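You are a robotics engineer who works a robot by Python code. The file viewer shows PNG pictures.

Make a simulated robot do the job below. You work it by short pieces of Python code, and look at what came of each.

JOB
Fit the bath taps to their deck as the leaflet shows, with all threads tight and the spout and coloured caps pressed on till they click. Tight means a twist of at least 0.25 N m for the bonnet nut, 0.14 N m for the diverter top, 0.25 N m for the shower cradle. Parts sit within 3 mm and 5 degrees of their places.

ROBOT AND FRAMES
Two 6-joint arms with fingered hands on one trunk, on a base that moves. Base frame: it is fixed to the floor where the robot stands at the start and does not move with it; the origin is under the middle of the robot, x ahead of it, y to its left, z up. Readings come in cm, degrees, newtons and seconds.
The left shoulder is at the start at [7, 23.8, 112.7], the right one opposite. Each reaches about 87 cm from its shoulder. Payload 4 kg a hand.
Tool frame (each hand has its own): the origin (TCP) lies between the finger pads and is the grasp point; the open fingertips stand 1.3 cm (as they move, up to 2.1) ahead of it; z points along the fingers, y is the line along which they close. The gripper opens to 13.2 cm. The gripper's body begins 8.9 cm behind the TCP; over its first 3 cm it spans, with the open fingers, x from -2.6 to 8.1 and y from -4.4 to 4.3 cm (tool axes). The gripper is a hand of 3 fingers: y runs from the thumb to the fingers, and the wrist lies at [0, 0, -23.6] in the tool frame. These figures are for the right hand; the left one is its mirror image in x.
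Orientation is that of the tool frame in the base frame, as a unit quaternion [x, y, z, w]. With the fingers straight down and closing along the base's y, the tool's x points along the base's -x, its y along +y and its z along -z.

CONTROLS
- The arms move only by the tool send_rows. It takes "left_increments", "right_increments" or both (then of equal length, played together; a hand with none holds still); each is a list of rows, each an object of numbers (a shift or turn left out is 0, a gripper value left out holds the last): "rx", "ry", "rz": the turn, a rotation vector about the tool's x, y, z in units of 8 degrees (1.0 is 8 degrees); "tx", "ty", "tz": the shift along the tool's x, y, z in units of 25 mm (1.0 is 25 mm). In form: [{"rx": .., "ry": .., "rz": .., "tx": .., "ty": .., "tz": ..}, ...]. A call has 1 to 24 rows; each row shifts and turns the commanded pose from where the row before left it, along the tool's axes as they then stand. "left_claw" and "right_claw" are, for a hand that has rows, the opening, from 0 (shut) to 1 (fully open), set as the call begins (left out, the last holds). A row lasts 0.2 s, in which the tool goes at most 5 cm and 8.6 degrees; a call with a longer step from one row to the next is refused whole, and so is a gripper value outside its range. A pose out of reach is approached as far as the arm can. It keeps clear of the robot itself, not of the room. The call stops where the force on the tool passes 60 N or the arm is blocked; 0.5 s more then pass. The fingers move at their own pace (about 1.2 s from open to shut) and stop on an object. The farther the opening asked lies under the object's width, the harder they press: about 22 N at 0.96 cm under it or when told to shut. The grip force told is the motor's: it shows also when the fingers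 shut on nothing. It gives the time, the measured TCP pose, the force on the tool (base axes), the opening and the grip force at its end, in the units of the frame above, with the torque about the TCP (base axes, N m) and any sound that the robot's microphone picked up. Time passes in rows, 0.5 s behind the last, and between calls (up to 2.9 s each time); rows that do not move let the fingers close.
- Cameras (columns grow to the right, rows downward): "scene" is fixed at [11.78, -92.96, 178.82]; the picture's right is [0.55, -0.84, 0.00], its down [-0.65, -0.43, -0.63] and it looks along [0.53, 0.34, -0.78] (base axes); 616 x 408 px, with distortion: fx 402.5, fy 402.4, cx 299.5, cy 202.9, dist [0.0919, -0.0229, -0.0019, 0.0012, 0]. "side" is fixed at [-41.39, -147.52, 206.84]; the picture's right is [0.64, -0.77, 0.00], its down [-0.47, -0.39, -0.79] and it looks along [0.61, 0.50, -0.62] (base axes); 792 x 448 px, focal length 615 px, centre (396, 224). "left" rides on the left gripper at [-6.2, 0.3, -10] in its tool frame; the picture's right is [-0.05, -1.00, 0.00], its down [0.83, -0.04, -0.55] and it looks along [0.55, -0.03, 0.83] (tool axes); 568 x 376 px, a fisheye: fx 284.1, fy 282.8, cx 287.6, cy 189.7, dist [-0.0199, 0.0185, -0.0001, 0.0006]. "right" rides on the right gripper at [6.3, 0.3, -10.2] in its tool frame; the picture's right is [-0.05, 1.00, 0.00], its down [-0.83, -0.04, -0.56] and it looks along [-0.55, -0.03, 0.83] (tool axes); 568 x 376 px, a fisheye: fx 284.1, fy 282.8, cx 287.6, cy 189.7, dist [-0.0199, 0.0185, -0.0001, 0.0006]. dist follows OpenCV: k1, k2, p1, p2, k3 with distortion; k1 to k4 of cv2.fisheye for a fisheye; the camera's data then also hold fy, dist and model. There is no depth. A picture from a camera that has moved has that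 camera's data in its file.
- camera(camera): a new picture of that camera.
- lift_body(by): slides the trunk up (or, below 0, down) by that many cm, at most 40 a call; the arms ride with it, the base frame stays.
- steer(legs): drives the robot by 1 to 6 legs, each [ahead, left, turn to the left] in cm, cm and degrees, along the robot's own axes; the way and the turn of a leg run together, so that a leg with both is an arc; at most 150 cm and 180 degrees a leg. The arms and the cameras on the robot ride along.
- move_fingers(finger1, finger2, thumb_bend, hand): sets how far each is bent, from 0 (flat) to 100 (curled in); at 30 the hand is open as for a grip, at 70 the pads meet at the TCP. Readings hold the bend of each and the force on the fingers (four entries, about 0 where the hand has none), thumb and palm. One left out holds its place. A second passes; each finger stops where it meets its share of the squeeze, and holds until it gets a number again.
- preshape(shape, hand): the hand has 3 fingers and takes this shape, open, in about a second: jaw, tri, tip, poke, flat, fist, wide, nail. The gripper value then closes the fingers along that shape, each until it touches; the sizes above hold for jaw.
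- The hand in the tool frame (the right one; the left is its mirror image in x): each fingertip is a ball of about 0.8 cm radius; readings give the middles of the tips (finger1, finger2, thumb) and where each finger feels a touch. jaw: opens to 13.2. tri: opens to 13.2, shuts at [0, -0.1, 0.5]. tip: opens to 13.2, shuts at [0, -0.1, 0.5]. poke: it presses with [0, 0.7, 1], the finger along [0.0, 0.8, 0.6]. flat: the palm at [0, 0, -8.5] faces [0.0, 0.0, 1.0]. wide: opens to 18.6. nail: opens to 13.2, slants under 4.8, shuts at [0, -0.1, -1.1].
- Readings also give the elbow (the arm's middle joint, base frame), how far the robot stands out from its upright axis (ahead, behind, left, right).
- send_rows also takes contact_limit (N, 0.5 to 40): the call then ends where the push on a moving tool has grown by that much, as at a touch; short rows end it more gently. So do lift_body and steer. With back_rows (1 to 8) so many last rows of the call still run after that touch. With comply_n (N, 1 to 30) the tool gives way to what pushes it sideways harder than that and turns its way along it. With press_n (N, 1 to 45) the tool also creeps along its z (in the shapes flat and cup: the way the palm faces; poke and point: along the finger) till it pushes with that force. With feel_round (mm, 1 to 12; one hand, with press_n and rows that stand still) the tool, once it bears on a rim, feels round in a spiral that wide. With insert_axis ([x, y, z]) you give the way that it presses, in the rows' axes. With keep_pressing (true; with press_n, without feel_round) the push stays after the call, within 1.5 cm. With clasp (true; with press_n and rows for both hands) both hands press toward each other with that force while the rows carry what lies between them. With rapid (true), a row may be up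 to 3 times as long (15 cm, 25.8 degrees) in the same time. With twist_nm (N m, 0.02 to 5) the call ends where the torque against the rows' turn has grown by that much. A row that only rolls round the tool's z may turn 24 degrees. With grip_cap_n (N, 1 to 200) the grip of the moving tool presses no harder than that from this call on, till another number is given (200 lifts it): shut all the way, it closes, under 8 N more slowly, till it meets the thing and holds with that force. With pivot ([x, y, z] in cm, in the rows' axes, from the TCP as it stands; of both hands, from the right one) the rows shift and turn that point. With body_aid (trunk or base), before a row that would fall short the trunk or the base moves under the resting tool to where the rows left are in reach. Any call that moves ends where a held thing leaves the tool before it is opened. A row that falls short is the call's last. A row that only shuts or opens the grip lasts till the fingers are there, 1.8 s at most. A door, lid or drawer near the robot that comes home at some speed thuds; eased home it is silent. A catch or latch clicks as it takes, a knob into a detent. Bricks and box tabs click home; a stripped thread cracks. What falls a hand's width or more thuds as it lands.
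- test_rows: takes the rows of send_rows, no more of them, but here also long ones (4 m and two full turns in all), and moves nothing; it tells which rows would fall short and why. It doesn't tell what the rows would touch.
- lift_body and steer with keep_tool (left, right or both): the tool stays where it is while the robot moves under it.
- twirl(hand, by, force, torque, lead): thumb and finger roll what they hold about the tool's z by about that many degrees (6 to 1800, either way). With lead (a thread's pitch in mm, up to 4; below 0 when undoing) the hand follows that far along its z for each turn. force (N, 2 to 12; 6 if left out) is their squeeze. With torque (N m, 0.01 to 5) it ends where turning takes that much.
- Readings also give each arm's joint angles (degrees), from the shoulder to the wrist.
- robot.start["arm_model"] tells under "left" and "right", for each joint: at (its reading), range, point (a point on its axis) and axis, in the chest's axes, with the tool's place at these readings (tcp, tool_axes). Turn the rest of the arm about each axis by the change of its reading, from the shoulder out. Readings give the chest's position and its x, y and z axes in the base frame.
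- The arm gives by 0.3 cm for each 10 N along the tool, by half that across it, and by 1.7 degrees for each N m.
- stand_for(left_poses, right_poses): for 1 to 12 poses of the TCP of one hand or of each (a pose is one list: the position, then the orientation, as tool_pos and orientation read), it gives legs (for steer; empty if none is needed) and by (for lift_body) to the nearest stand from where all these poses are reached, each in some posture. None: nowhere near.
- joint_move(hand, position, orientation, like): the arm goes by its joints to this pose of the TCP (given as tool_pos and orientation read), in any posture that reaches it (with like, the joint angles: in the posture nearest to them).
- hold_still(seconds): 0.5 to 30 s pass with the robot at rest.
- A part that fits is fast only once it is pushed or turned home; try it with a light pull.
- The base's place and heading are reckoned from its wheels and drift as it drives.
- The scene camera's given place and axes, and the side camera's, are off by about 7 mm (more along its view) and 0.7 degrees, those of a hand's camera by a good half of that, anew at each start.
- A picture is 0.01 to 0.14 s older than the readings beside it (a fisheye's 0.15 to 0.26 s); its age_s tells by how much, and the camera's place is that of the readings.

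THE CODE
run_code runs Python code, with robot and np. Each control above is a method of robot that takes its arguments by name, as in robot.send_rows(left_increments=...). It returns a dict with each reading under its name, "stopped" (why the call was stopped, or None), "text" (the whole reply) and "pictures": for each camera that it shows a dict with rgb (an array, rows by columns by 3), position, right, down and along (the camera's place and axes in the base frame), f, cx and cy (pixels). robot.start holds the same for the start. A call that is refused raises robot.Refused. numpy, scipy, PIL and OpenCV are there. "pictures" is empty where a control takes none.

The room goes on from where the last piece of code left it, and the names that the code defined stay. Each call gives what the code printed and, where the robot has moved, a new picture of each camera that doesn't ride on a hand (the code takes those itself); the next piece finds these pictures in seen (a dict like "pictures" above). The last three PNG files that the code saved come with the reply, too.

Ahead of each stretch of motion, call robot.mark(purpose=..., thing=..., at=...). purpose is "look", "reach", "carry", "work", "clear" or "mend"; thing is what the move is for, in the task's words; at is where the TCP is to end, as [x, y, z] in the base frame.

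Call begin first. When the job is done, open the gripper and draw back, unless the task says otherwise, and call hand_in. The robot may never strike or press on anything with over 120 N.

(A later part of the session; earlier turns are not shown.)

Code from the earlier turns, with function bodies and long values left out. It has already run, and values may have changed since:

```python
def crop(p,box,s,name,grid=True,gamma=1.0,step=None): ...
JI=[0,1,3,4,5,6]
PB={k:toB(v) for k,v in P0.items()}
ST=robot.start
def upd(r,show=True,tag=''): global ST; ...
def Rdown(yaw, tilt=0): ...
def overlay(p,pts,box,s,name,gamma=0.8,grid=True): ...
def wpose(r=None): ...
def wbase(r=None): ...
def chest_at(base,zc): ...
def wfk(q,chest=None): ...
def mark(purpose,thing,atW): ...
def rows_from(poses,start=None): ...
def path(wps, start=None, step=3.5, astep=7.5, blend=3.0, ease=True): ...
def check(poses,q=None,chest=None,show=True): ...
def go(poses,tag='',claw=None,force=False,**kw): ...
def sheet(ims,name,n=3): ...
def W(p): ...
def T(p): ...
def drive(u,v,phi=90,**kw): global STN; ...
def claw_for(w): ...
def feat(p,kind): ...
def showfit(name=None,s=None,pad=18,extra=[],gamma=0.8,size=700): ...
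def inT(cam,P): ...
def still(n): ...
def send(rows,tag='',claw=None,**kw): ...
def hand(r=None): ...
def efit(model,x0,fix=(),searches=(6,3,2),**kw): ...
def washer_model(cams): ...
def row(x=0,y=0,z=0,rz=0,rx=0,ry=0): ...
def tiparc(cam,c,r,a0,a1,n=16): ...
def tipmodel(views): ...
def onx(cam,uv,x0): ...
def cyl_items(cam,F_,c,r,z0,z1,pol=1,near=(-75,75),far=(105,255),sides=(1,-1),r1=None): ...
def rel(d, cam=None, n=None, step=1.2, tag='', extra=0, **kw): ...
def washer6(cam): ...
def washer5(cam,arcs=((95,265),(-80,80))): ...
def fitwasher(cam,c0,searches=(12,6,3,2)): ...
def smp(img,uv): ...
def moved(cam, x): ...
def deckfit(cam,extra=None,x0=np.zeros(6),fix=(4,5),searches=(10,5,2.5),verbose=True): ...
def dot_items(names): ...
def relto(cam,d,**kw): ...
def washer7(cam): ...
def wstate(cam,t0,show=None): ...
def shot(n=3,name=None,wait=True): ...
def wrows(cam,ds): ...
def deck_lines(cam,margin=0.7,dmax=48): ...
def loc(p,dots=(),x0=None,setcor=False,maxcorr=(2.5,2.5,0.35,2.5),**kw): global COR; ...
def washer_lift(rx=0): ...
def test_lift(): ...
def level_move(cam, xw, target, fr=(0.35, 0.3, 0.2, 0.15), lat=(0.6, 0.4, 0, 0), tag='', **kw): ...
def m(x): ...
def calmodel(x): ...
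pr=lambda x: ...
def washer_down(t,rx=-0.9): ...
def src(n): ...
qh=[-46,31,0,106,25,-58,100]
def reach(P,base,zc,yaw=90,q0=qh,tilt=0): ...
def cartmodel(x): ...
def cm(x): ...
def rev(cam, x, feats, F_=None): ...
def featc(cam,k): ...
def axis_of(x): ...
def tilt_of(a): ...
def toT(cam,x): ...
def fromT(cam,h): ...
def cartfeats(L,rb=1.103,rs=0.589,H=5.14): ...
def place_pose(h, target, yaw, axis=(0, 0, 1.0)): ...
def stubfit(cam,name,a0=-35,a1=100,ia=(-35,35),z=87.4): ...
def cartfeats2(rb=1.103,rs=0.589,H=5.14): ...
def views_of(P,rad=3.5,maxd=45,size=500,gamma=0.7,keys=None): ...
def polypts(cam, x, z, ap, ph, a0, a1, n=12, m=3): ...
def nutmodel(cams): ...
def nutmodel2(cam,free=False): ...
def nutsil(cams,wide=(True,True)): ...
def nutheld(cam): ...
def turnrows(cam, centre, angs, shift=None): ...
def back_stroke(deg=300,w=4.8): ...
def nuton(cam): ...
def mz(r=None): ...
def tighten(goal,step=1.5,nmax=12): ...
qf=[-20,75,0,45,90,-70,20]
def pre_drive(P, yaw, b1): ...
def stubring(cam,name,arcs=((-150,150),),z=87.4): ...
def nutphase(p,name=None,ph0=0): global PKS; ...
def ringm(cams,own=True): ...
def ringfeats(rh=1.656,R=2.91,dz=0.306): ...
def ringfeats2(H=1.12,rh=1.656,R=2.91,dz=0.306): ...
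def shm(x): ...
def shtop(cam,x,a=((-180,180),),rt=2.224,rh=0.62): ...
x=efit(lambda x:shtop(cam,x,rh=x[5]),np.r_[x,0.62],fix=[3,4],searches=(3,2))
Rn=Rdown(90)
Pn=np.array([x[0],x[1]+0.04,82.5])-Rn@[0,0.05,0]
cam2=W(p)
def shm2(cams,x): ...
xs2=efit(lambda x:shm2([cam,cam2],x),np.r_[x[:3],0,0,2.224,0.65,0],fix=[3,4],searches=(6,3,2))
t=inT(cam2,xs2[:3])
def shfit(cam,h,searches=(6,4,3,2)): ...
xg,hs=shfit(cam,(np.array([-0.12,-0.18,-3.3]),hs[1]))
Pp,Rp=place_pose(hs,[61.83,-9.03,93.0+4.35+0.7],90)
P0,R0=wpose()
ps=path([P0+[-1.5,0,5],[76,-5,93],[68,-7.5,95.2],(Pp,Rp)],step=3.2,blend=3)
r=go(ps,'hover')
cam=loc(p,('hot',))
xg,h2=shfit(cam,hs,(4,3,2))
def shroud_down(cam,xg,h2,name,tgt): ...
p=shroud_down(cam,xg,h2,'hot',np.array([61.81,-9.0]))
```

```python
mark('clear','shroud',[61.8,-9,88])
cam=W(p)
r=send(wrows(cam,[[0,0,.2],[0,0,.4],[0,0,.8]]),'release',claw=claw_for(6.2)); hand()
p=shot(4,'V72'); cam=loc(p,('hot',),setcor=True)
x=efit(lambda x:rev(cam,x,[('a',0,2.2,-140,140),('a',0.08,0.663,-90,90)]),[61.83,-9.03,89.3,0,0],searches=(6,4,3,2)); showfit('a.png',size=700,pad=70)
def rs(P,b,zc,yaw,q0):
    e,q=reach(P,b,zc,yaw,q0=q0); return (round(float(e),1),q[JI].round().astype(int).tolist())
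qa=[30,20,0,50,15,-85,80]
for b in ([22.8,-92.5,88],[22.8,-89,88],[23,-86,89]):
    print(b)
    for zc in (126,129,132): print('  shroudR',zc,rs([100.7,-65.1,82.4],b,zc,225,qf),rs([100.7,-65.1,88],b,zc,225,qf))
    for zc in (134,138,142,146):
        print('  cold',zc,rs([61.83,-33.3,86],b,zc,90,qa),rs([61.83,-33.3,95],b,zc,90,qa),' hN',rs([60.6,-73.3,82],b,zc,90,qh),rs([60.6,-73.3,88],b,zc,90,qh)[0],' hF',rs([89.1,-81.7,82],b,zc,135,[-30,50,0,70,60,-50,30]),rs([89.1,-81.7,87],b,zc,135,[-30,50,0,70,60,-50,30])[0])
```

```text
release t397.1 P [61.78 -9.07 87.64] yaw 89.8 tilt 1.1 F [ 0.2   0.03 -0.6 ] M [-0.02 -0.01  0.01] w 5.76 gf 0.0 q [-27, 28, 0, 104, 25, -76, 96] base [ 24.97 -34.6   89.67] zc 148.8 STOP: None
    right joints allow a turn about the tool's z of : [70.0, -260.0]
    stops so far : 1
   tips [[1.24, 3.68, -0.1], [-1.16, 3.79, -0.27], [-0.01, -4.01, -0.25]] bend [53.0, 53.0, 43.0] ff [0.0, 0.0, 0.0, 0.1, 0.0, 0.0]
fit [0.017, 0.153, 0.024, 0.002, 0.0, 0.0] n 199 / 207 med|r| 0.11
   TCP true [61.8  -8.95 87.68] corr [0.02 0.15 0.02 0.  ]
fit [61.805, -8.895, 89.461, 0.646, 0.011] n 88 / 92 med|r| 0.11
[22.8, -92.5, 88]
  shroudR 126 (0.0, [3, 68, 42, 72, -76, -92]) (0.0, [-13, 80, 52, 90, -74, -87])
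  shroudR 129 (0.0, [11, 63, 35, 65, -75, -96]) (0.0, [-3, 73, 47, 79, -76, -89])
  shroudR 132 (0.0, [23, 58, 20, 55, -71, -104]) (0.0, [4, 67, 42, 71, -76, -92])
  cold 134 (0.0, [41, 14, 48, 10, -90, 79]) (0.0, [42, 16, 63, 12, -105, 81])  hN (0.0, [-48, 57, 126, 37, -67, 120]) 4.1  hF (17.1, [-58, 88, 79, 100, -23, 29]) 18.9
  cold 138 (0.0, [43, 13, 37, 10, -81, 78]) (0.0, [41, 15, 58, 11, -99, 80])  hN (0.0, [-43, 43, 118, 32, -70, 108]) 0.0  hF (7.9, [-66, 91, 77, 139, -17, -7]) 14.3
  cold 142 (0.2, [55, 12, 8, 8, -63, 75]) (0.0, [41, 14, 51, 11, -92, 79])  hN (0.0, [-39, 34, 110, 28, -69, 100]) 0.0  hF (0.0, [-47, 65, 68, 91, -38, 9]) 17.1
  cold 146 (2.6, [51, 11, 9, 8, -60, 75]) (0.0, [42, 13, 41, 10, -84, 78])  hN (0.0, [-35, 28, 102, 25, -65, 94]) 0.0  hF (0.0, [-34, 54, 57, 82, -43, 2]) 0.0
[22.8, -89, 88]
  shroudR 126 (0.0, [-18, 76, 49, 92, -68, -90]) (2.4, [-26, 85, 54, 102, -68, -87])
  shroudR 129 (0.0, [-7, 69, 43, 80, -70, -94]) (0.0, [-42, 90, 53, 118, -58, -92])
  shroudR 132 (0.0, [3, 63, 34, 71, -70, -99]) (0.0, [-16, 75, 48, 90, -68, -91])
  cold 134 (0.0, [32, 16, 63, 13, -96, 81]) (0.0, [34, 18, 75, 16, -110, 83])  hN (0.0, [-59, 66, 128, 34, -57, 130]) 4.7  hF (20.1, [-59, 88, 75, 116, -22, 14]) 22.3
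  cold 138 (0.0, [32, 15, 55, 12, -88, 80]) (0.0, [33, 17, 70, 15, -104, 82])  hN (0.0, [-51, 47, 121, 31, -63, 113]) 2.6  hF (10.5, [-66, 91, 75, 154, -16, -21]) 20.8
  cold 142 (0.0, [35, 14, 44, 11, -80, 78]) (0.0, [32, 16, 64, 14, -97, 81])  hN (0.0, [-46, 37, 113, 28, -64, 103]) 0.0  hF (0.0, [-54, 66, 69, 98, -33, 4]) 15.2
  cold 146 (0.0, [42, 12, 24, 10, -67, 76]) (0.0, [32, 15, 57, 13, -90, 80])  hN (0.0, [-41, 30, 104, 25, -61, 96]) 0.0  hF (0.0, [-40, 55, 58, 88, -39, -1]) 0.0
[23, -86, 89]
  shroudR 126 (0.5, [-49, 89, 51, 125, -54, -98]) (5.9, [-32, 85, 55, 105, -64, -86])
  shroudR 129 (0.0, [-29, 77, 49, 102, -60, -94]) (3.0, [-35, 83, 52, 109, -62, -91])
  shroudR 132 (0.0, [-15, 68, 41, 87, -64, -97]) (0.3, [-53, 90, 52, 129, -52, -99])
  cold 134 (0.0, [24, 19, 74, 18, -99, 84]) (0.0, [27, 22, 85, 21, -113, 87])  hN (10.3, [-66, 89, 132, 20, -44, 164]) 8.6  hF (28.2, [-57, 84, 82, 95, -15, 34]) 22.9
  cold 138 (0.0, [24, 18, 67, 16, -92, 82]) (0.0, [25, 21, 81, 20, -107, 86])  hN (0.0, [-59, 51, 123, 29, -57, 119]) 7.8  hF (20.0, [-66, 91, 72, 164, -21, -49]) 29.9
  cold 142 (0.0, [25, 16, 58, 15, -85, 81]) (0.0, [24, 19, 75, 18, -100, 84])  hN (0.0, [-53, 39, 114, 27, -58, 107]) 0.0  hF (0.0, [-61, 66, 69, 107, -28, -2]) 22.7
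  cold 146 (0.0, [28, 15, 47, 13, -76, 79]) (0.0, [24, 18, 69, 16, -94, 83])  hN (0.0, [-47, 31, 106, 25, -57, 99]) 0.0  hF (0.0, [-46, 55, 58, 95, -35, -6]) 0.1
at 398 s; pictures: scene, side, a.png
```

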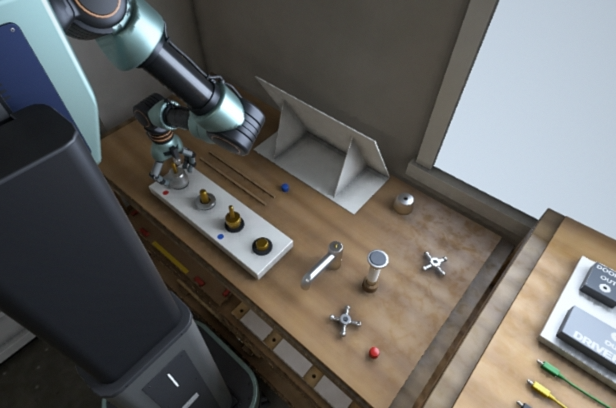

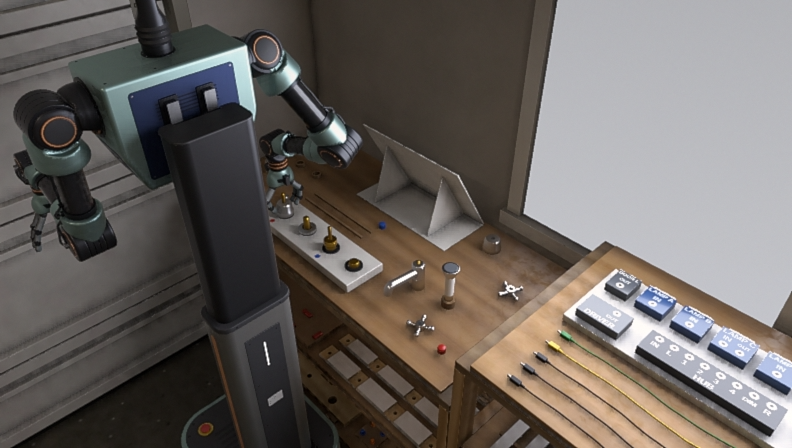

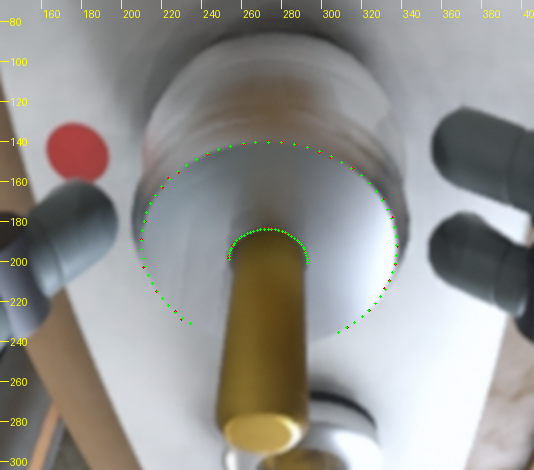

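```python
from scipy.spatial import cKDTree
def boxpts(u0,u1,v0,v1,z0,z1,s=0.7):
    g=np.meshgrid(*[np.linspace(a,b,max(2,int((b-a)/s)+1)) if b>a else [a] for a,b in ((u0,u1),(v0,v1),(z0,z1))]); return np.stack([a.ravel() for a in g],1)
def cylpts(c,r,z0,z1):
    return np.array([[c[0]+rr*np.cos(a),c[1]+rr*np.sin(a),z] for z in np.linspace(z0,z1,int((z1-z0)/0.6)+2) for rr in (r,r/2) for a in np.linspace(0,6.28,14)])
bt=np.linspace(0,1,45)
OBS={'board':np.array([[108.1-15*t,v,82.5+25.5*t] for t in bt for v in np.arange(-55.6,-13.3,0.7)]),
 'sill':np.r_[boxpts(109.3,109.3,-130,-57,84,89),boxpts(110,110,-63,-57,89,140,1.0)],'wall':boxpts(112,112,-120,36,82,150,1.5),
 'table':boxpts(47,110,-96.5,-95.7,90,98.5,1.0),'handset':np.r_[cylpts((72.9,-72.4),2.6,93,95.6),cylpts((72.9,-72.4),1.8,81.3,93)],
 'spout':np.r_[cylpts((71.7,-61.45),1.9,81.3,90.3),cylpts((71.7,-61.45),0.5,90,91.3),boxpts(59.5,71,-62.6,-60.3,85,89.5)],
 'hot':np.r_[cylpts((61.83,-9.03),0.6,89,93),cylpts((61.83,-9.03),2.6,84.5,89.3)],'cold':np.r_[cylpts((61.83,-33.25),0.6,88,93),cylpts((61.83,-33.25),2.6,84.5,89.3)],
 'spig':cylpts((61.83,-21.16),1.0,85,89.9),'deck':boxpts(54.85,68.85,-49.35,-3.07,84.42,84.42)}
TREES={}
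def handspheres(w,zt=-1.1):
    S=[]
    for xs_,sg in (((1.2,-1.2),1),((0,),-1)):
        for x_ in xs_:
            pts=np.array([[x_,sg*(w/2+0.8),zt],[x_,sg*(w/2+3.0),zt-1.4],[x_,sg*min(w/2+4.0,7.4),-5.5],[x_,sg*3.5,-10]])
            for a,b,r_ in zip(pts[:-1],pts[1:],(1.0,1.15,1.15)):
                for t in np.linspace(0,1,4): S.append(np.r_[a+(b-a)*t,r_])
    for x_ in (-0.6,2.5,6.1):
        for y_ in ((-2.4,2.4) if x_<3 else (-0.6,0.6)):
            for z_ in (-10.9,-13): S.append([x_,y_,z_,2.0])
    for z_ in (-16,-19,-22,-25): S.append([0,0,z_,4.8])
    return np.array(S)
def clear(ps,w=6.2,chest=None,q=None,skip=(),held=None,zt=-0.3):
    e,Q=check(ps,q=q,chest=chest); S=handspheres(w,zt); out={}
    if held is not None: S=np.r_[S,held]
    for i,((P,R),q_) in enumerate(zip(ps,Q)):
        C=S[:,:3]@R.T+P; rad=S[:,3]; pts=wfk(q_,chest)[2]
        el,wr=pts[3],P+R@[0,0,-23.6]
        C=np.r_[C,[el+(wr-el)*t for t in np.linspace(0,1,8)]]; rad=np.r_[rad,[6.5]*8]
        for k,O in OBS.items():
            if k in skip: continue
            if k not in TREES or TREES[k].n!=len(O): TREES[k]=cKDTree(O)
            d=(TREES[k].query(C)[0]-rad); j=d.argmin()
            if d[j]<out.get(k,(99,))[0]: out[k]=(round(float(d[j]),1),i,'arm' if j>=len(S) else S[j,:3].round(0).tolist())
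    print({k:v for k,v in out.items() if v[0]<4}); return Q
S1=[22.8,-89.5,88]; ch=chest_at(S1,148.8)
Pc=np.array([62.5,-63.5,97.3])
ps=path([([73,-62,97.8],135,0),([86,-66.5,96.5],190,0),([96,-67,100],215,0),([100.5,-65.2,104.3],225,0)],start=(Pc,Rdown(95)),step=3.3,astep=8.3,blend=4)
Q=clear(ps,chest=ch,q=[-30,42,0,118,35,-80,100]); print([(int(q[0]),int(q[1])) for q in Q])
Q2=clear([(np.array([100.7,-65.1,z]),Rdown(225)) for z in (87.5,82.4)],chest=chest_at(S1,132),q=Q[-1])
print(pre_drive(Pc,95,S1))
```

```text
check n 18 err 0.08 qmin [-57.  52.  48.  44. -76. -91.] qmax [-13.  90. 117. 104. -34. 101.] qend [-13.  73.  48.  87. -69. -91.] elbow zmin 131
{'board': (3.4, 15, [-1.0, 7.0, -6.0]), 'sill': (3.3, 17, 'arm'), 'handset': (2.5, 7, [0.0, -6.0, -2.0])}
[(-32, 52), (-33, 57), (-34, 62), (-35, 66), (-36, 70), (-39, 73), (-42, 77), (-46, 82), (-51, 87), (-55, 90), (-56, 90), (-56, 90), (-54, 88), (-48, 84), (-39, 80), (-30, 77), (-19, 74), (-13, 73)]
check n 2 err 0.01 qmin [-11.  62.  33.  69. -70. -99.] qmax [  6.  73.  47.  85. -70. -91.] qend [  6.  62.  33.  69. -70. -99.] elbow zmin 118
{'sill': (2.5, 1, [0.0, -7.0, -6.0])}
(array([63.91, -7.3 , 97.3 ]), np.float64(96.67407261330675))
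at 398 s; pictures: none, as the robot has not moved
```

```python
def wp_out(): return [([73,-59.5,96.0],130,0),([85,-63,93.5],185,0),([95,-66,96.8],215,0),([100.5,-65.2,103.8],225,0)]
ps=path(wp_out(),start=(Pc,Rdown(95)),step=3.3,astep=8.3,blend=4)
Q=clear(ps,chest=ch,q=[-30,42,0,118,35,-80,100]); print([(int(q[0]),int(q[1])) for q in Q])
```

```text
check n 19 err 0.01 qmin [-32.  51.  47.  43. -77. -91.] qmax [-11.  72. 116.  86. -59. 100.] qend [-11.  72.  47.  85. -70. -91.] elbow zmin 130
{'board': (2.7, 16, [-1.0, 7.0, -6.0]), 'sill': (3.3, 18, 'arm'), 'handset': (2.9, 7, [0.0, -6.0, -2.0]), 'spout': (3.8, 5, [0.0, -4.0, -0.0])}
[(-31, 51), (-30, 54), (-28, 55), (-26, 56), (-25, 58), (-25, 59), (-25, 60), (-26, 61), (-26, 61), (-26, 62), (-25, 62), (-25, 63), (-24, 64), (-24, 66), (-22, 67), (-20, 68), (-18, 70), (-14, 71), (-11, 72)]
at 398 s; pictures: none, as the robot has not moved
```

```python
mark('clear','shroud',[63.9,-7.3,97.3])
P0,R0=wpose(); Pq,yq=pre_drive(Pc,95,S1)
r=go(path([(P0+[0,0,6.3],R0),(Pq,yq,0)],step=3,blend=2),'up')
mark('reach','shroud',[100.7,-65.1,82.4])
r=drive(*S1)
p=shot(5,'V73'); cam=W(p)
overlay(cam,{k:PB[k] for k in ('handleN','handset','redcap','spouttop','handleF')},(0,0,568,376),2.8,'a.png')
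```

```text
up t398.9 P [64.1  -7.11 97.43] yaw 96.5 tilt 0.0 F [-0.23 -0.53  0.2 ] M [-0.01  0.01  0.01] w 6.21 gf 0.0 q [-32, 50, 0, 119, 41, -78, 105] base [ 24.99 -34.45  89.67] zc 148.7 STOP: None
    right joints allow a turn about the tool's z of : [60.0, -270.0]
    stops so far : 1
drive t402.6 P [ 62.73 -63.81  97.38] yaw 94.5 tilt 0.3 F [-0.37 -0.25  0.  ] M [-0.02  0.02 -0.02] w 6.21 gf 0.0 q [-32, 50, 0, 119, 41, -78, 105] base [ 22.8  -89.59  87.67] zc 148.8 STOP: None
    stops so far : 1
at 403 s; pictures: scene, side, a.png
```

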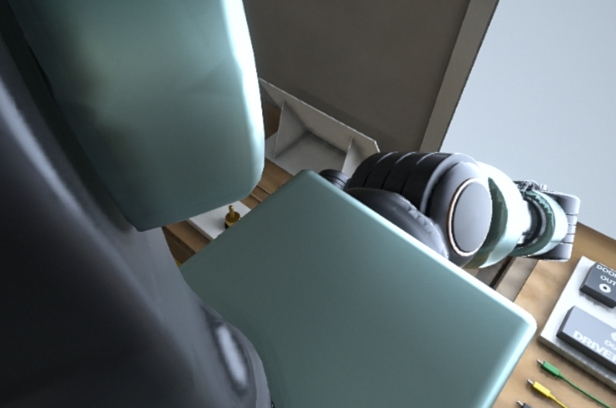

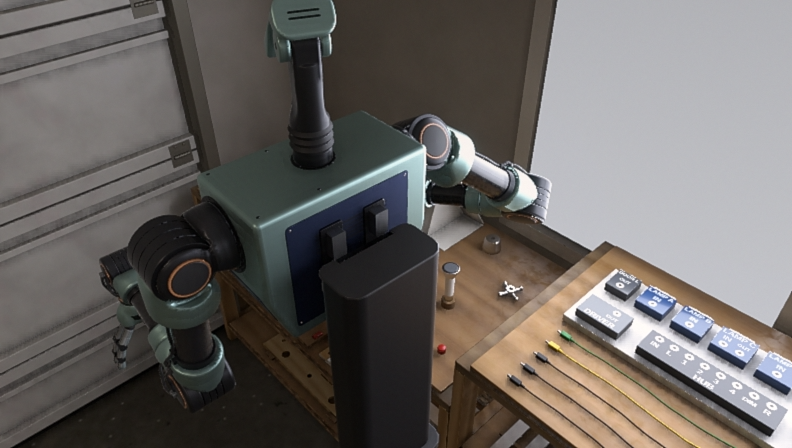

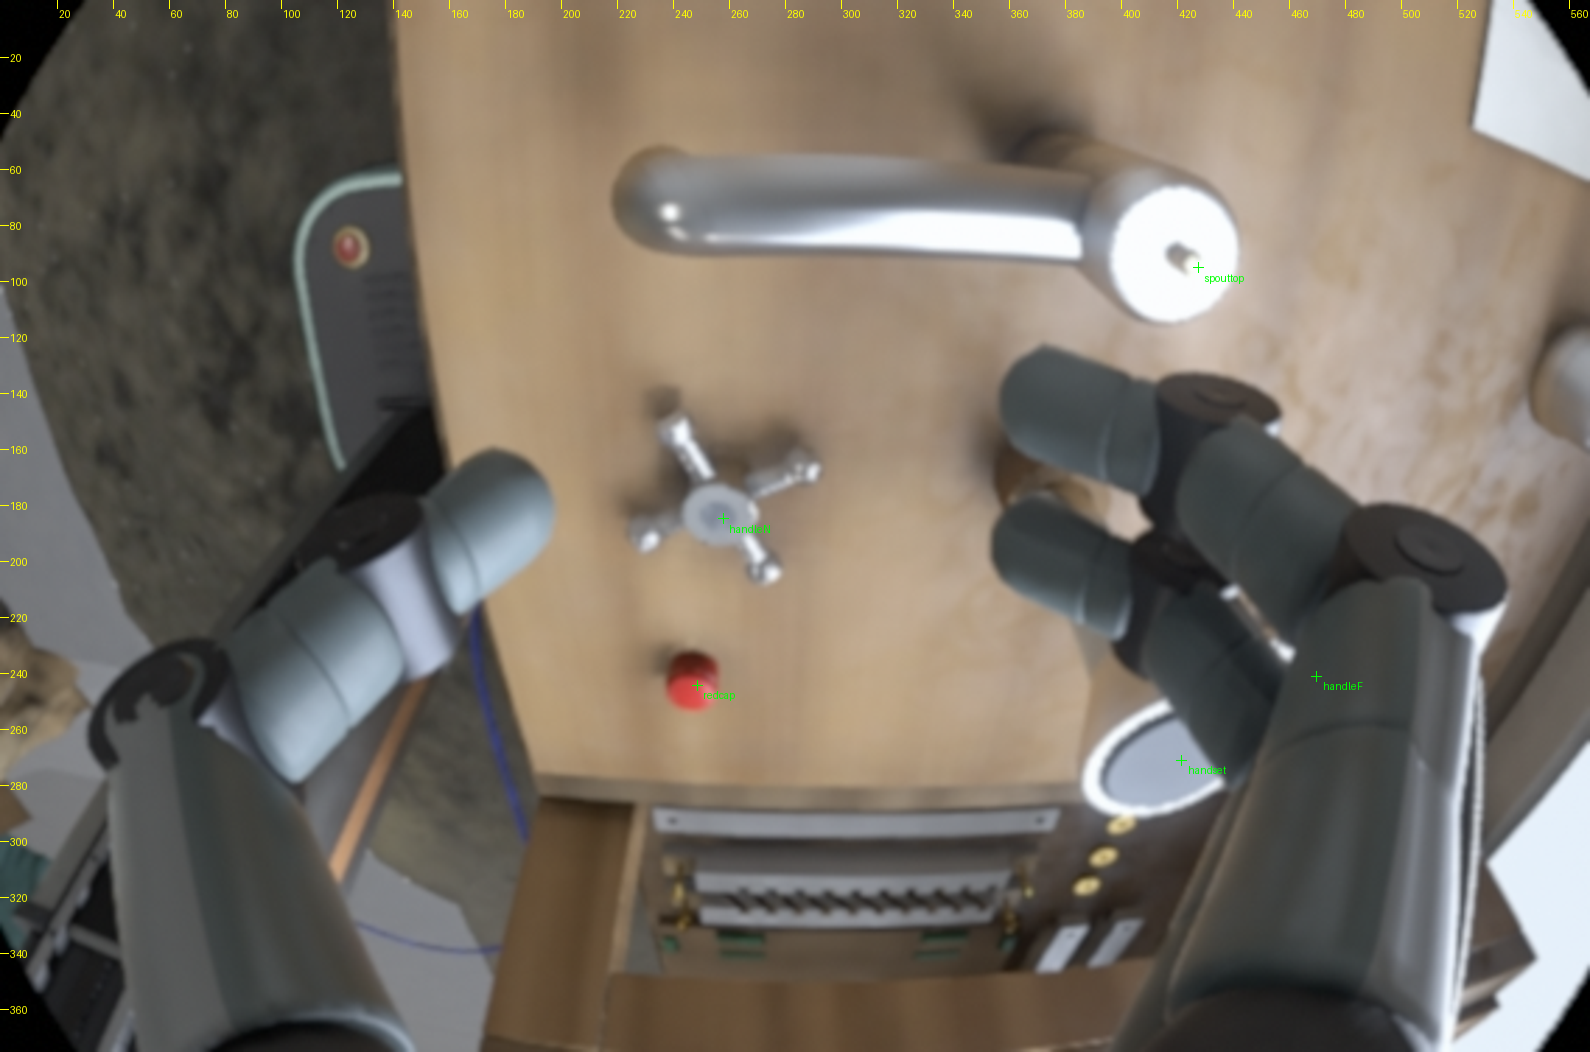

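```python
ps=path(wp_out(),step=3.3,astep=8.3,blend=4); Q=clear(ps)
tr=robot.test_rows(right_increments=rows_from(ps)[:24])['text']; print(tr[:60]); assert 'every row' in tr
r=go(ps,'out')
p=shot(5,'V74'); cam=W(p)
x=efit(lambda x:rev(cam,x,[('a',0,2.2,-180,180),('a',0.08,0.663,-180,180)]),[100.6,-65.1,85.65,0,0],fix=[2,3,4],searches=(8,5,3,2))
overlay(cam,{'s':x[:3],'nr':PB['stand_nr'],'fr':PB['stand_fr']},(0,0,568,376),2.5,'a.png')
```

```text
check n 19 err 0.01 qmin [-31.  50.  48.  43. -78. -90.] qmax [-11.  72. 116.  85. -59. 100.] qend [-11.  72.  48.  84. -70. -90.] elbow zmin 130
{'board': (2.7, 16, [-1.0, 7.0, -6.0]), 'sill': (3.3, 18, 'arm'), 'handset': (2.9, 7, [0.0, -6.0, -2.0]), 'spout': (3.8, 5, [0.0, -4.0, -0.0])}
every row is in reach
right fingertips at the last pose, as 
out t408.1 P [100.28 -65.14 103.79] yaw -135.2 tilt 0.1 F [-0.82  0.1   0.2 ] M [-0.02  0.01  0.  ] w 6.21 gf 0.1 q [-14, 73, 0, 50, 87, -69, -89] base [ 22.8  -89.6   87.67] zc 148.8 STOP: None
    right joints allow a turn about the tool's z of : [260.0, -80.0]
    stops so far : 1
fit [100.511, -65.436, 85.65, 0.0, 0.0] n 144 / 144 med|r| 0.30
at 409 s; pictures: scene, side, a.png
```

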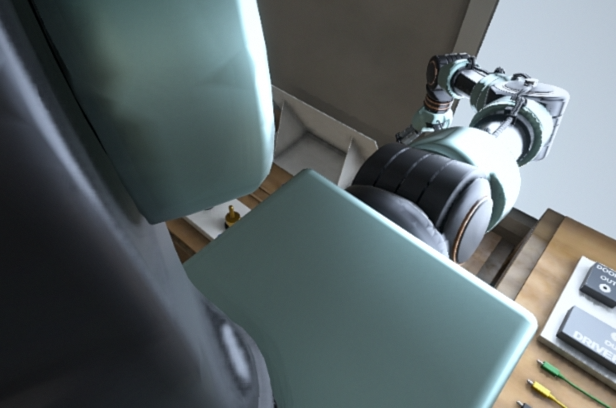

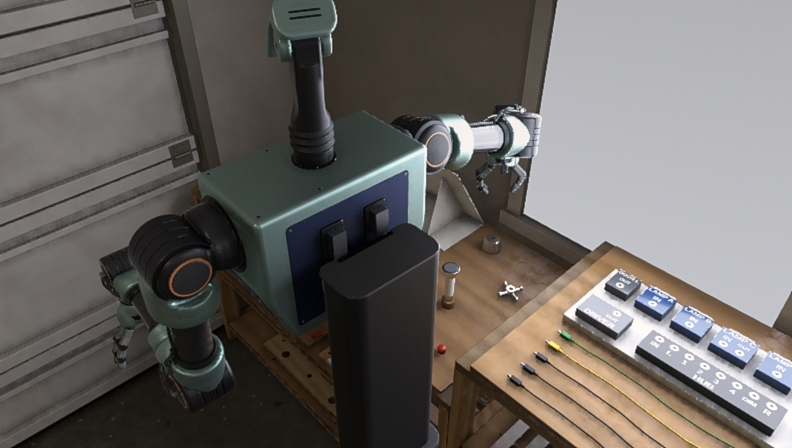

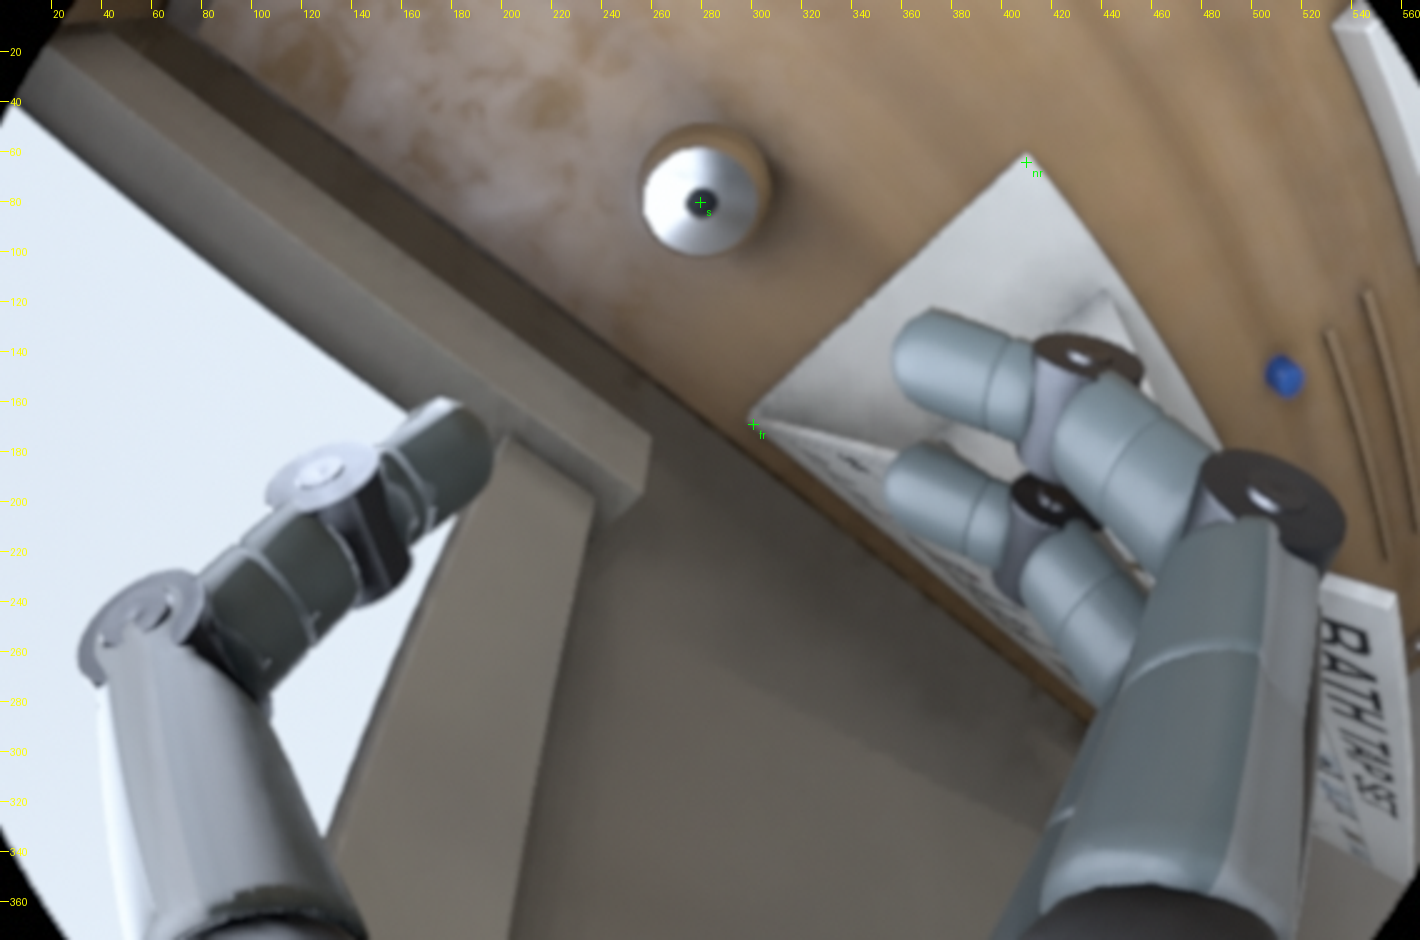

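```python
r=upd(robot.lift_body(by=-16.3),tag='trunk')
p=shot(5,'V75'); cam=W(p)
x=efit(lambda x:rev(cam,x,[('a',0,2.2,-180,180),('a',0.08,0.663,-180,180)]),x,fix=[2,3,4],searches=(10,6,3))
x=efit(lambda x:rev(cam,x,[('a',0,2.2,-180,180),('a',0.08,0.663,-180,180)]),x,fix=[3,4],searches=(3,2)); t=inT(cam,x[:3]); print(t); showfit('b.png',size=600,pad=50)
assert abs(x[2]-85.65)<0.45 and np.linalg.norm(t[:2])<1.0
Rn=Rdown(225); Pn=np.array([x[0],x[1],x[2]-3.3])-Rn@[0,0.03,0]
ps=[(cam['Pt']+(Pn-cam['Pt'])*[a,a,b],Rn) for a,b in ((0.6,0.12),(1,0.36),(1,0.66),(1,0.9),(1,1))]; clear(ps)
r=send(rows_from(ps,(cam['Pt'],cam['Rt'])),'down',contact_limit=4); hand()
p=shot(4,'V76'); cam2=W(p); xg,hs=shfit(cam2,(np.array([0,0.03,-3.3]),np.array([0,0,-1.]))); print(hs); showfit('a.png',size=800,pad=70)
if np.linalg.norm(hs[0][:2])<0.35 and not r['stopped']:
    r=send(still(1),'pinch',claw=0,grip_cap_n=12); hand()
```

```text
trunk t411.1 P [100.38 -65.2   87.57] yaw -135.2 tilt 0.1 F [-0.11 -0.72  0.3 ] M [0.   0.   0.02] w 6.21 gf 0.0 q [-14, 74, 0, 50, 87, -69, -89] base [ 22.8  -89.59  87.67] zc 132.6 STOP: None
    stops so far : 1
fit [100.564, -65.331, 85.65, 0.0, 0.0] n 143 / 144 med|r| 0.27
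fit [100.59, -65.31, 85.579, 0.0, 0.0] n 143 / 144 med|r| 0.19
[-0.07 -0.18  1.9 ]
check n 5 err 0.00 qmin [ -9.  62.  33.  69. -71. -99.] qmax [  6.  71.  46.  82. -70. -91.] qend [  6.  62.  33.  69. -70. -99.] elbow zmin 118
{'sill': (2.5, 3, [0.0, -7.0, -6.0])}
down t414.2 P [100.61 -65.11  82.18] yaw -134.7 tilt 0.2 F [ 0.65 -0.32  0.  ] M [-0.    0.02 -0.03] w 6.21 gf 0.1 q [2, 62, 0, 36, 71, -69, -98] base [ 22.8  -89.59  87.67] zc 132.6 STOP: None
    right joints allow a turn about the tool's z of : [270.0, -70.0]
    stops so far : 1
   tips [[1.19, 3.95, -0.1], [-1.18, 3.89, -0.26], [0.04, -3.98, -0.28]] bend [53.0, 52.0, 42.0] ff [0.1, 0.0, 0.1, 0.1, 0.1, 0.0]
fit [100.57, -65.233, 85.609, -0.515, 0.547] n 134 / 144 med|r| 0.18
(array([ 0.05,  0.02, -3.39]), array([-0.02,  0.  , -1.  ]))
pinch t416.3 P [100.61 -65.14  82.19] yaw -134.7 tilt 0.2 F [ 0.05 -0.4   0.8 ] M [-0.02 -0.02 -0.01] w 4.54 gf 12.1 q [2, 62, 0, 36, 71, -69, -97] base [ 22.8  -89.6   87.67] zc 132.6 STOP: None
    left_mean force : [-0.05, 0.03, -0.07]
    right_mean force : [-0.19, 0.23, 0.3]
    right_touch : [[0.68, 2.59, -0.22], [-1.13, 2.29, -1.14], [-0.36, -2.91, -0.07]]
    right joints allow a turn about the tool's z of : [270.0, -70.0]
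    stops so far : 1
   tips [[1.21, 2.96, -1.01], [-1.16, 2.89, -1.08], [0.01, -3.41, -0.91]] bend [60.0, 62.0, 42.0] ff [6.5, 5.2, 0.0, 0.0, 11.8, 0.0]
at 416 s; pictures: scene, side, b.png, a.png
```

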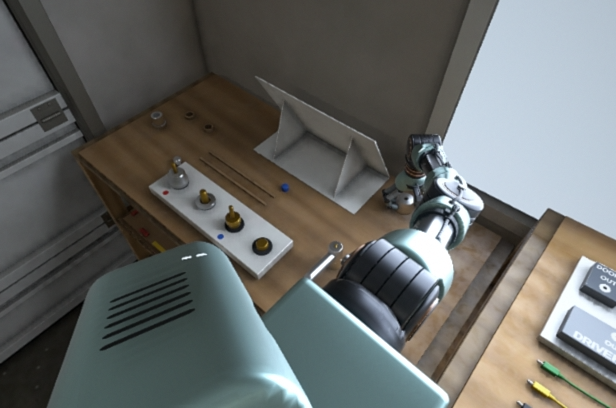

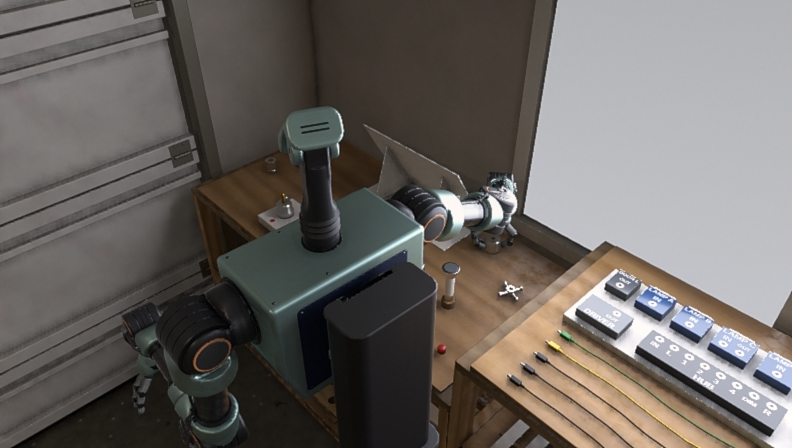

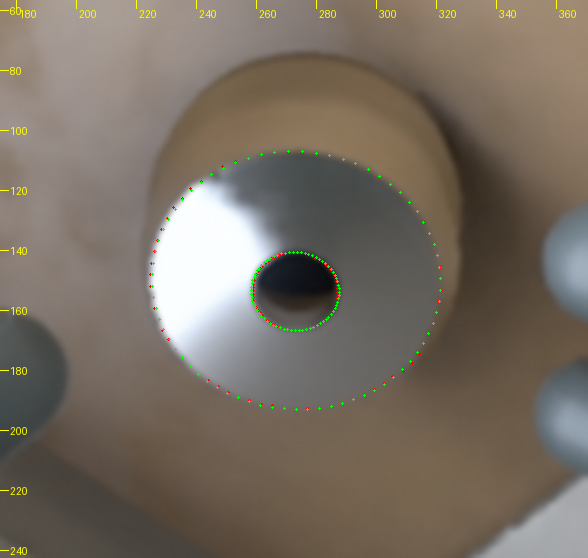

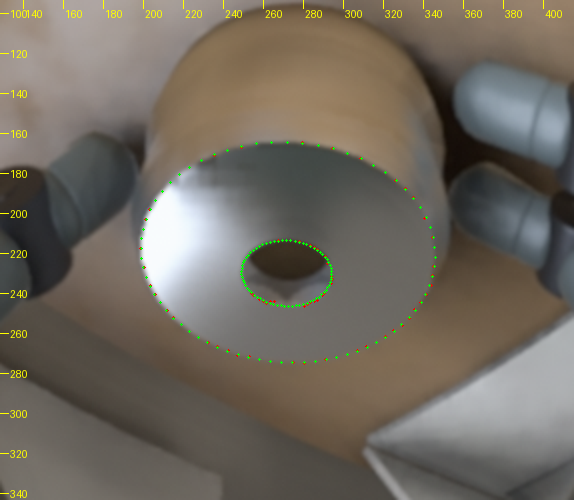

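```python
mark('carry','shroud',[61.83,-33.25,86.1])
r=upd(robot.lift_body(by=12.4),tag='trunk'); hand()
p=shot(3,wait=False); cam=W(p); xg,hs=shfit(cam,hs); print(hs)
Pp,Rp=place_pose(hs,[61.83,-33.25,93.0+4.35+1.0],100); print(Pp)
ps=path([([93.5,-66.5,92.5],212,0),([83,-60,93],180,0),([71,-46,95.2],138,0),(Pp,Rp)],step=3.5,astep=8.3,blend=4)
Q=clear(ps,w=4.6,zt=-1,held=[[0,0,-1.2,2.9],[0,0,0,1.1]]); print([(int(q[0]),int(q[1])) for q in Q]); print(rs([61.83,-33.25,85.9],wbase(),ST['chest position'][2],100,Q[-1]))
tr=robot.test_rows(right_increments=rows_from(ps)[:24])['text']; print(tr[:60])
```

```text
trunk t418.4 P [100.66 -65.21  94.58] yaw -134.7 tilt 0.2 F [-0.58 -0.18 -2.5 ] M [0.01 0.   0.02] w 4.54 gf 12.1 q [2, 63, 0, 36, 71, -69, -98] base [ 22.8  -89.6   87.67] zc 144.7 STOP: None
    right_touch : [[0.67, 2.65, -0.21], [-1.12, 2.29, -1.06], [-0.36, -2.97, -0.05]]
    stops so far : 1
   tips [[1.21, 2.96, -1.01], [-1.16, 2.89, -1.08], [0.01, -3.41, -0.91]] bend [60.0, 61.0, 42.0] ff [6.1, 5.2, 0.0, 0.0, 10.9, 0.0]
fit [100.711, -65.309, 97.91, 0.051, 0.161] n 138 / 144 med|r| 0.19
(array([ 0.05, -0.1 , -3.37]), array([-0., -0., -1.]))
[ 61.93 -33.3   94.98]
check n 17 err 0.01 qmin [-29.  14.  44.  12. -96. -89.] qmax [ 34.  71.  86.  84. -57.  70.] qend [ 34.  14.  57.  12. -92.  70.] elbow zmin 118
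{'board': (3.7, 0, [-1.0, 6.0, -6.0]), 'cold': (0.3, 16, [0.0, 0.0, -1.0])}
[(-5, 64), (-19, 67), (-27, 70), (-28, 70), (-27, 69), (-24, 66), (-19, 62), (-13, 57), (-6, 51), (0, 45), (4, 40), (9, 34), (15, 29), (20, 24), (25, 20), (30, 16), (33, 14)]
(0.0, [43, 12, 25, 10, -69, 66])
every row is in reach
right fingertips at the last pose, as
at 418 s; pictures: scene, side
```

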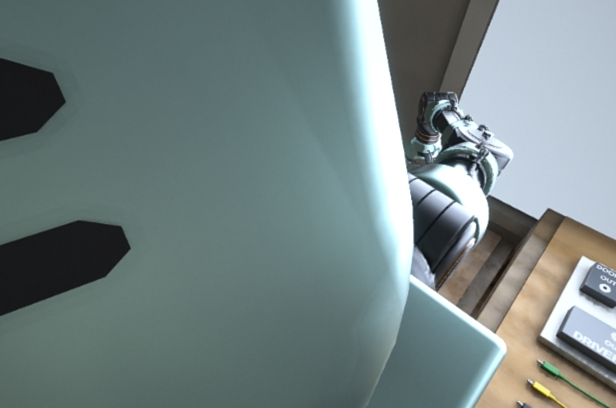

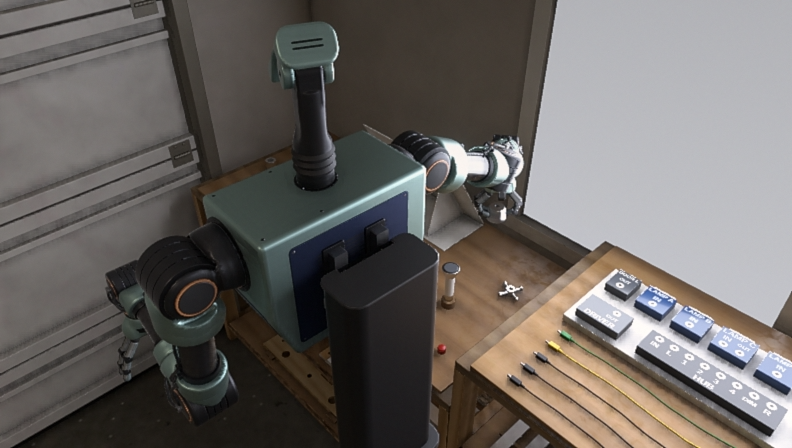

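```python
r=go(ps,'hover'); hand()
p=shot(4,'V77'); cam=loc(p,('cold',),setcor=True); showfit('b.png',size=900)
xg,h2=shfit(cam,hs,(5,3,2)); print(h2)
assert np.linalg.norm(xg[:2]-[61.83,-33.25])<1.2
p=shroud_down(cam,xg,h2,'cold',np.array([61.82,-33.24])); crop(p,(150,50,400,376),3,'a.png',gamma=0.8)
```

```text
hover t422.3 P [ 61.69 -33.15  95.14] yaw 100.2 tilt 0.5 F [ 0.63  0.58 -2.1 ] M [ 0.02 -0.03 -0.01] w 4.07 gf 12.0 q [33, 14, 0, 59, 12, -93, 70] base [ 22.8  -89.59  87.67] zc 144.7 STOP: None
    right_touch : [[0.9, 2.13, -1.12], [-1.14, 2.44, -1.03], [-0.21, -2.51, -1.0]]
    right joints allow a turn about the tool's z of : [100.0, -240.0]
    stops so far : 1
   tips [[1.19, 2.85, -1.17], [-1.23, 2.84, -1.02], [0.05, -3.26, -1.24]] bend [62.0, 61.0, 42.0] ff [4.8, 5.9, 0.1, 0.0, 10.9, 0.0]
fit [0.1, -0.126, 0.183, 0.003, 0.0, 0.0] n 106 / 106 med|r| 0.10
   TCP true [ 61.88 -33.23  95.24] corr [ 0.1  -0.13  0.18  0.  ]
fit [61.937, -33.319, 98.591, 1.582, 1.63] n 141 / 144 med|r| 0.14
(array([-0.11,  0.05, -3.35]), array([-0.03,  0.02, -1.  ]))
lower t424.8 P [ 62.03 -33.52  90.59] yaw 100.1 tilt 2.5 F [-0.32  0.16 -1.8 ] M [-0.02 -0.   -0.02] w 4.03 gf 12.0 q [36, 12, 0, 46, 8, -84, 69] base [ 22.91 -89.73  87.68] zc 144.7 STOP: None
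    right_touch : [[0.91, 2.19, -1.12], [-1.04, 2.28, -1.07], [-0.12, -2.48, -1.14]]
    right joints allow a turn about the tool's z of : [100.0, -240.0]
    stops so far : 1
fit [-0.116, 0.171, 0.04, 0.064, 0.0, 0.0] n 160 / 160 med|r| 0.10
   TCP true [ 61.89 -33.36  90.67] corr [-0.12  0.17  0.04  0.06]
fit [61.783, -33.346, 94.0, 0.2, -0.851] n 128 / 144 med|r| 0.14
off [-0.04 -0.11] (array([-0.09, -0.01, -3.34]), array([-0.04,  0.01, -1.  ]))
down t428.5 P [ 62.1 -33.2  86.2] yaw 100.1 tilt 2.5 F [ 0.06 -0.5  -0.3 ] M [0.02 0.04 0.04] w 4.42 gf 12.2 q [44, 11, 0, 23, 6, -69, 67] base [ 22.91 -89.73  87.68] zc 144.8 STOP: stopped in row 13 (right hand): the force on the tool changed by as much as was asked; the commanded pose now lies on the row's line, as far along as the tool got
    right_touch : [[0.95, 2.13, -1.07], [-1.13, 2.22, -1.12], [-0.08, -2.58, -1.12]]
    right joints allow a turn about the tool's z of : [100.0, -240.0]
    stops so far : 1
    stopped in row 13 (right hand) : the force on the tool changed by as much as was asked; the commanded pose now lies on the row's line, as far along as the tool got
   tips [[1.22, 2.65, -1.06], [-1.26, 2.84, -1.07], [0.01, -3.32, -1.21]] bend [63.0, 62.0, 42.0] ff [3.7, 6.5, 0.1, 0.0, 10.1, 0.0]
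shroud top z about 89.61153117841259
at 428 s; pictures: scene, side, b.png, a.png
```

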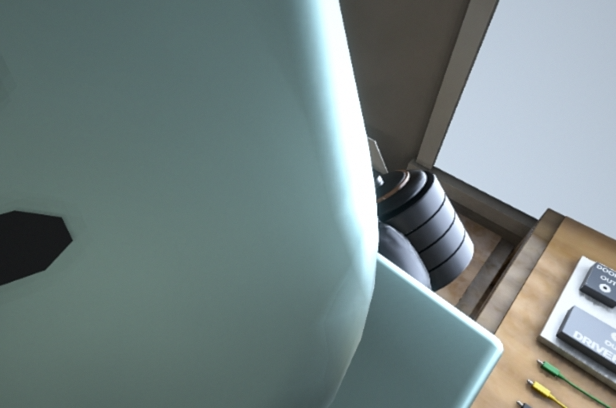

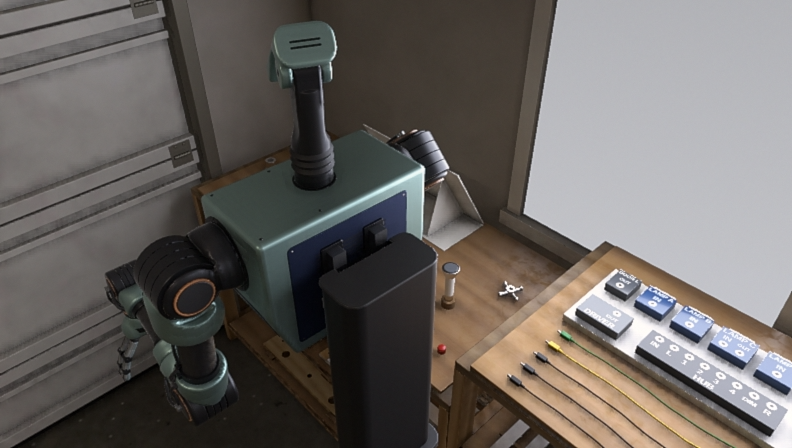

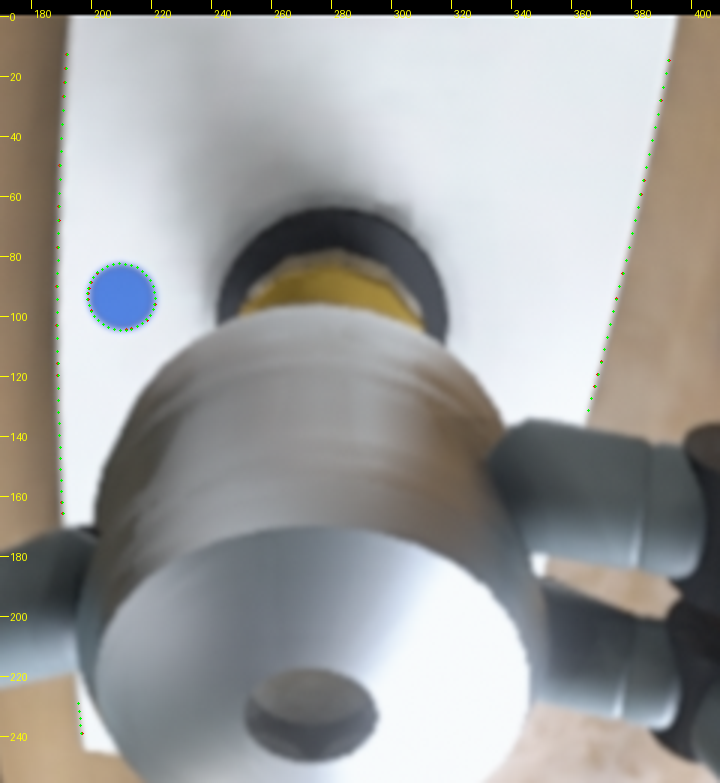

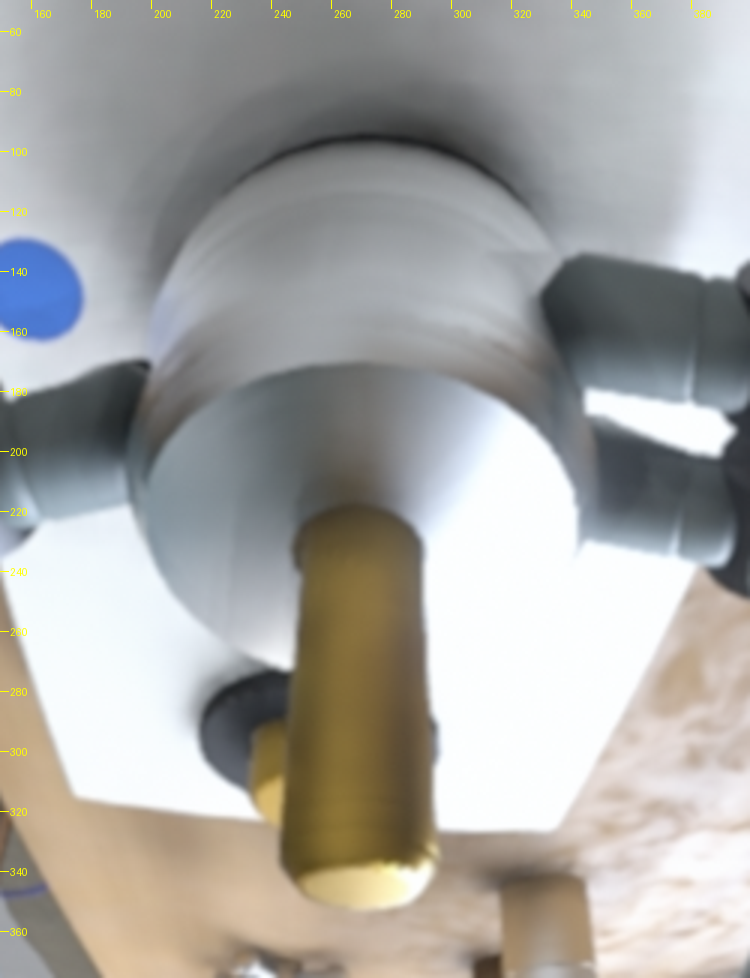

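```python
mark('clear','shroud',[61.9,-33.2,88])
cam=W(p)
r=send(still(1),'open',claw=claw_for(5.9)); hand()
r=send(wrows(cam,[[0,0,.5],[0,0,.9]]),'rise'); hand()
p=shot(4,'V78'); cam=loc(p,('cold',),setcor=True)
x=efit(lambda x:rev(cam,x,[('a',0,2.2,-100,140),('a',0.08,0.663,-90,90)]),[61.83,-33.25,89.3,0,0],searches=(6,4,3,2)); showfit('a.png',size=700,pad=70)
sheet(views_of([60.6,-73.3,82.8],rad=5.5,maxd=45,size=600)[:3]+views_of([89.1,-81.7,82.8],rad=5.5,maxd=45,size=600)[:3],'b.png')
```

```text
open t430.1 P [ 62.25 -33.27  86.18] yaw 100.1 tilt 2.5 F [-0.5  -0.06 -0.3 ] M [ 0.02 -0.03  0.01] w 5.92 gf 0.2 q [44, 11, 0, 23, 6, -69, 67] base [ 22.91 -89.72  87.68] zc 144.8 STOP: None
    left_mean force : [0.1, 0.05, -0.06]
    right_mean force : [0.05, -0.18, 1.45]
    right joints allow a turn about the tool's z of : [100.0, -240.0]
    stops so far : 1
   tips [[1.19, 3.8, -0.3], [-1.24, 3.66, -0.47], [0.0, -3.82, -0.47]] bend [54.0, 54.0, 42.0] ff [0.0, 0.1, 0.0, 0.1, 0.0, 0.0]
rise t430.8 P [ 62.02 -33.28  87.52] yaw 100.1 tilt 2.5 F [ 0.16 -0.48 -0.8 ] M [ 0.03 -0.02  0.  ] w 5.92 gf 0.0 q [40, 12, 0, 33, 7, -75, 68] base [ 22.91 -89.73  87.68] zc 144.8 STOP: None
    right joints allow a turn about the tool's z of : [100.0, -240.0]
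    stops so far : 1
   tips [[1.19, 3.8, -0.3], [-1.24, 3.66, -0.47], [-0.02, -3.93, -0.54]] bend [54.0, 54.0, 42.0] ff [0.1, 0.0, 0.0, 0.1, 0.0, 0.0]
fit [-0.095, 0.188, 0.06, 0.083, 0.0, 0.0] n 155 / 155 med|r| 0.18
   TCP true [ 61.95 -33.14  87.53] corr [-0.09  0.19  0.06  0.08]
fit [61.896, -33.104, 89.464, 0.563, -0.408] n 81 / 84 med|r| 0.22
[('V73', 29), ('V8', 32), ('V7', 33), ('V9', 35), ('V14', 38), ('V17', 39)]
[('V8', 27), ('V7', 29), ('V11', 36), ('V10', 36), ('V9', 36), ('V73', 43)]
at 431 s; pictures: scene, side, a.png, b.png
```

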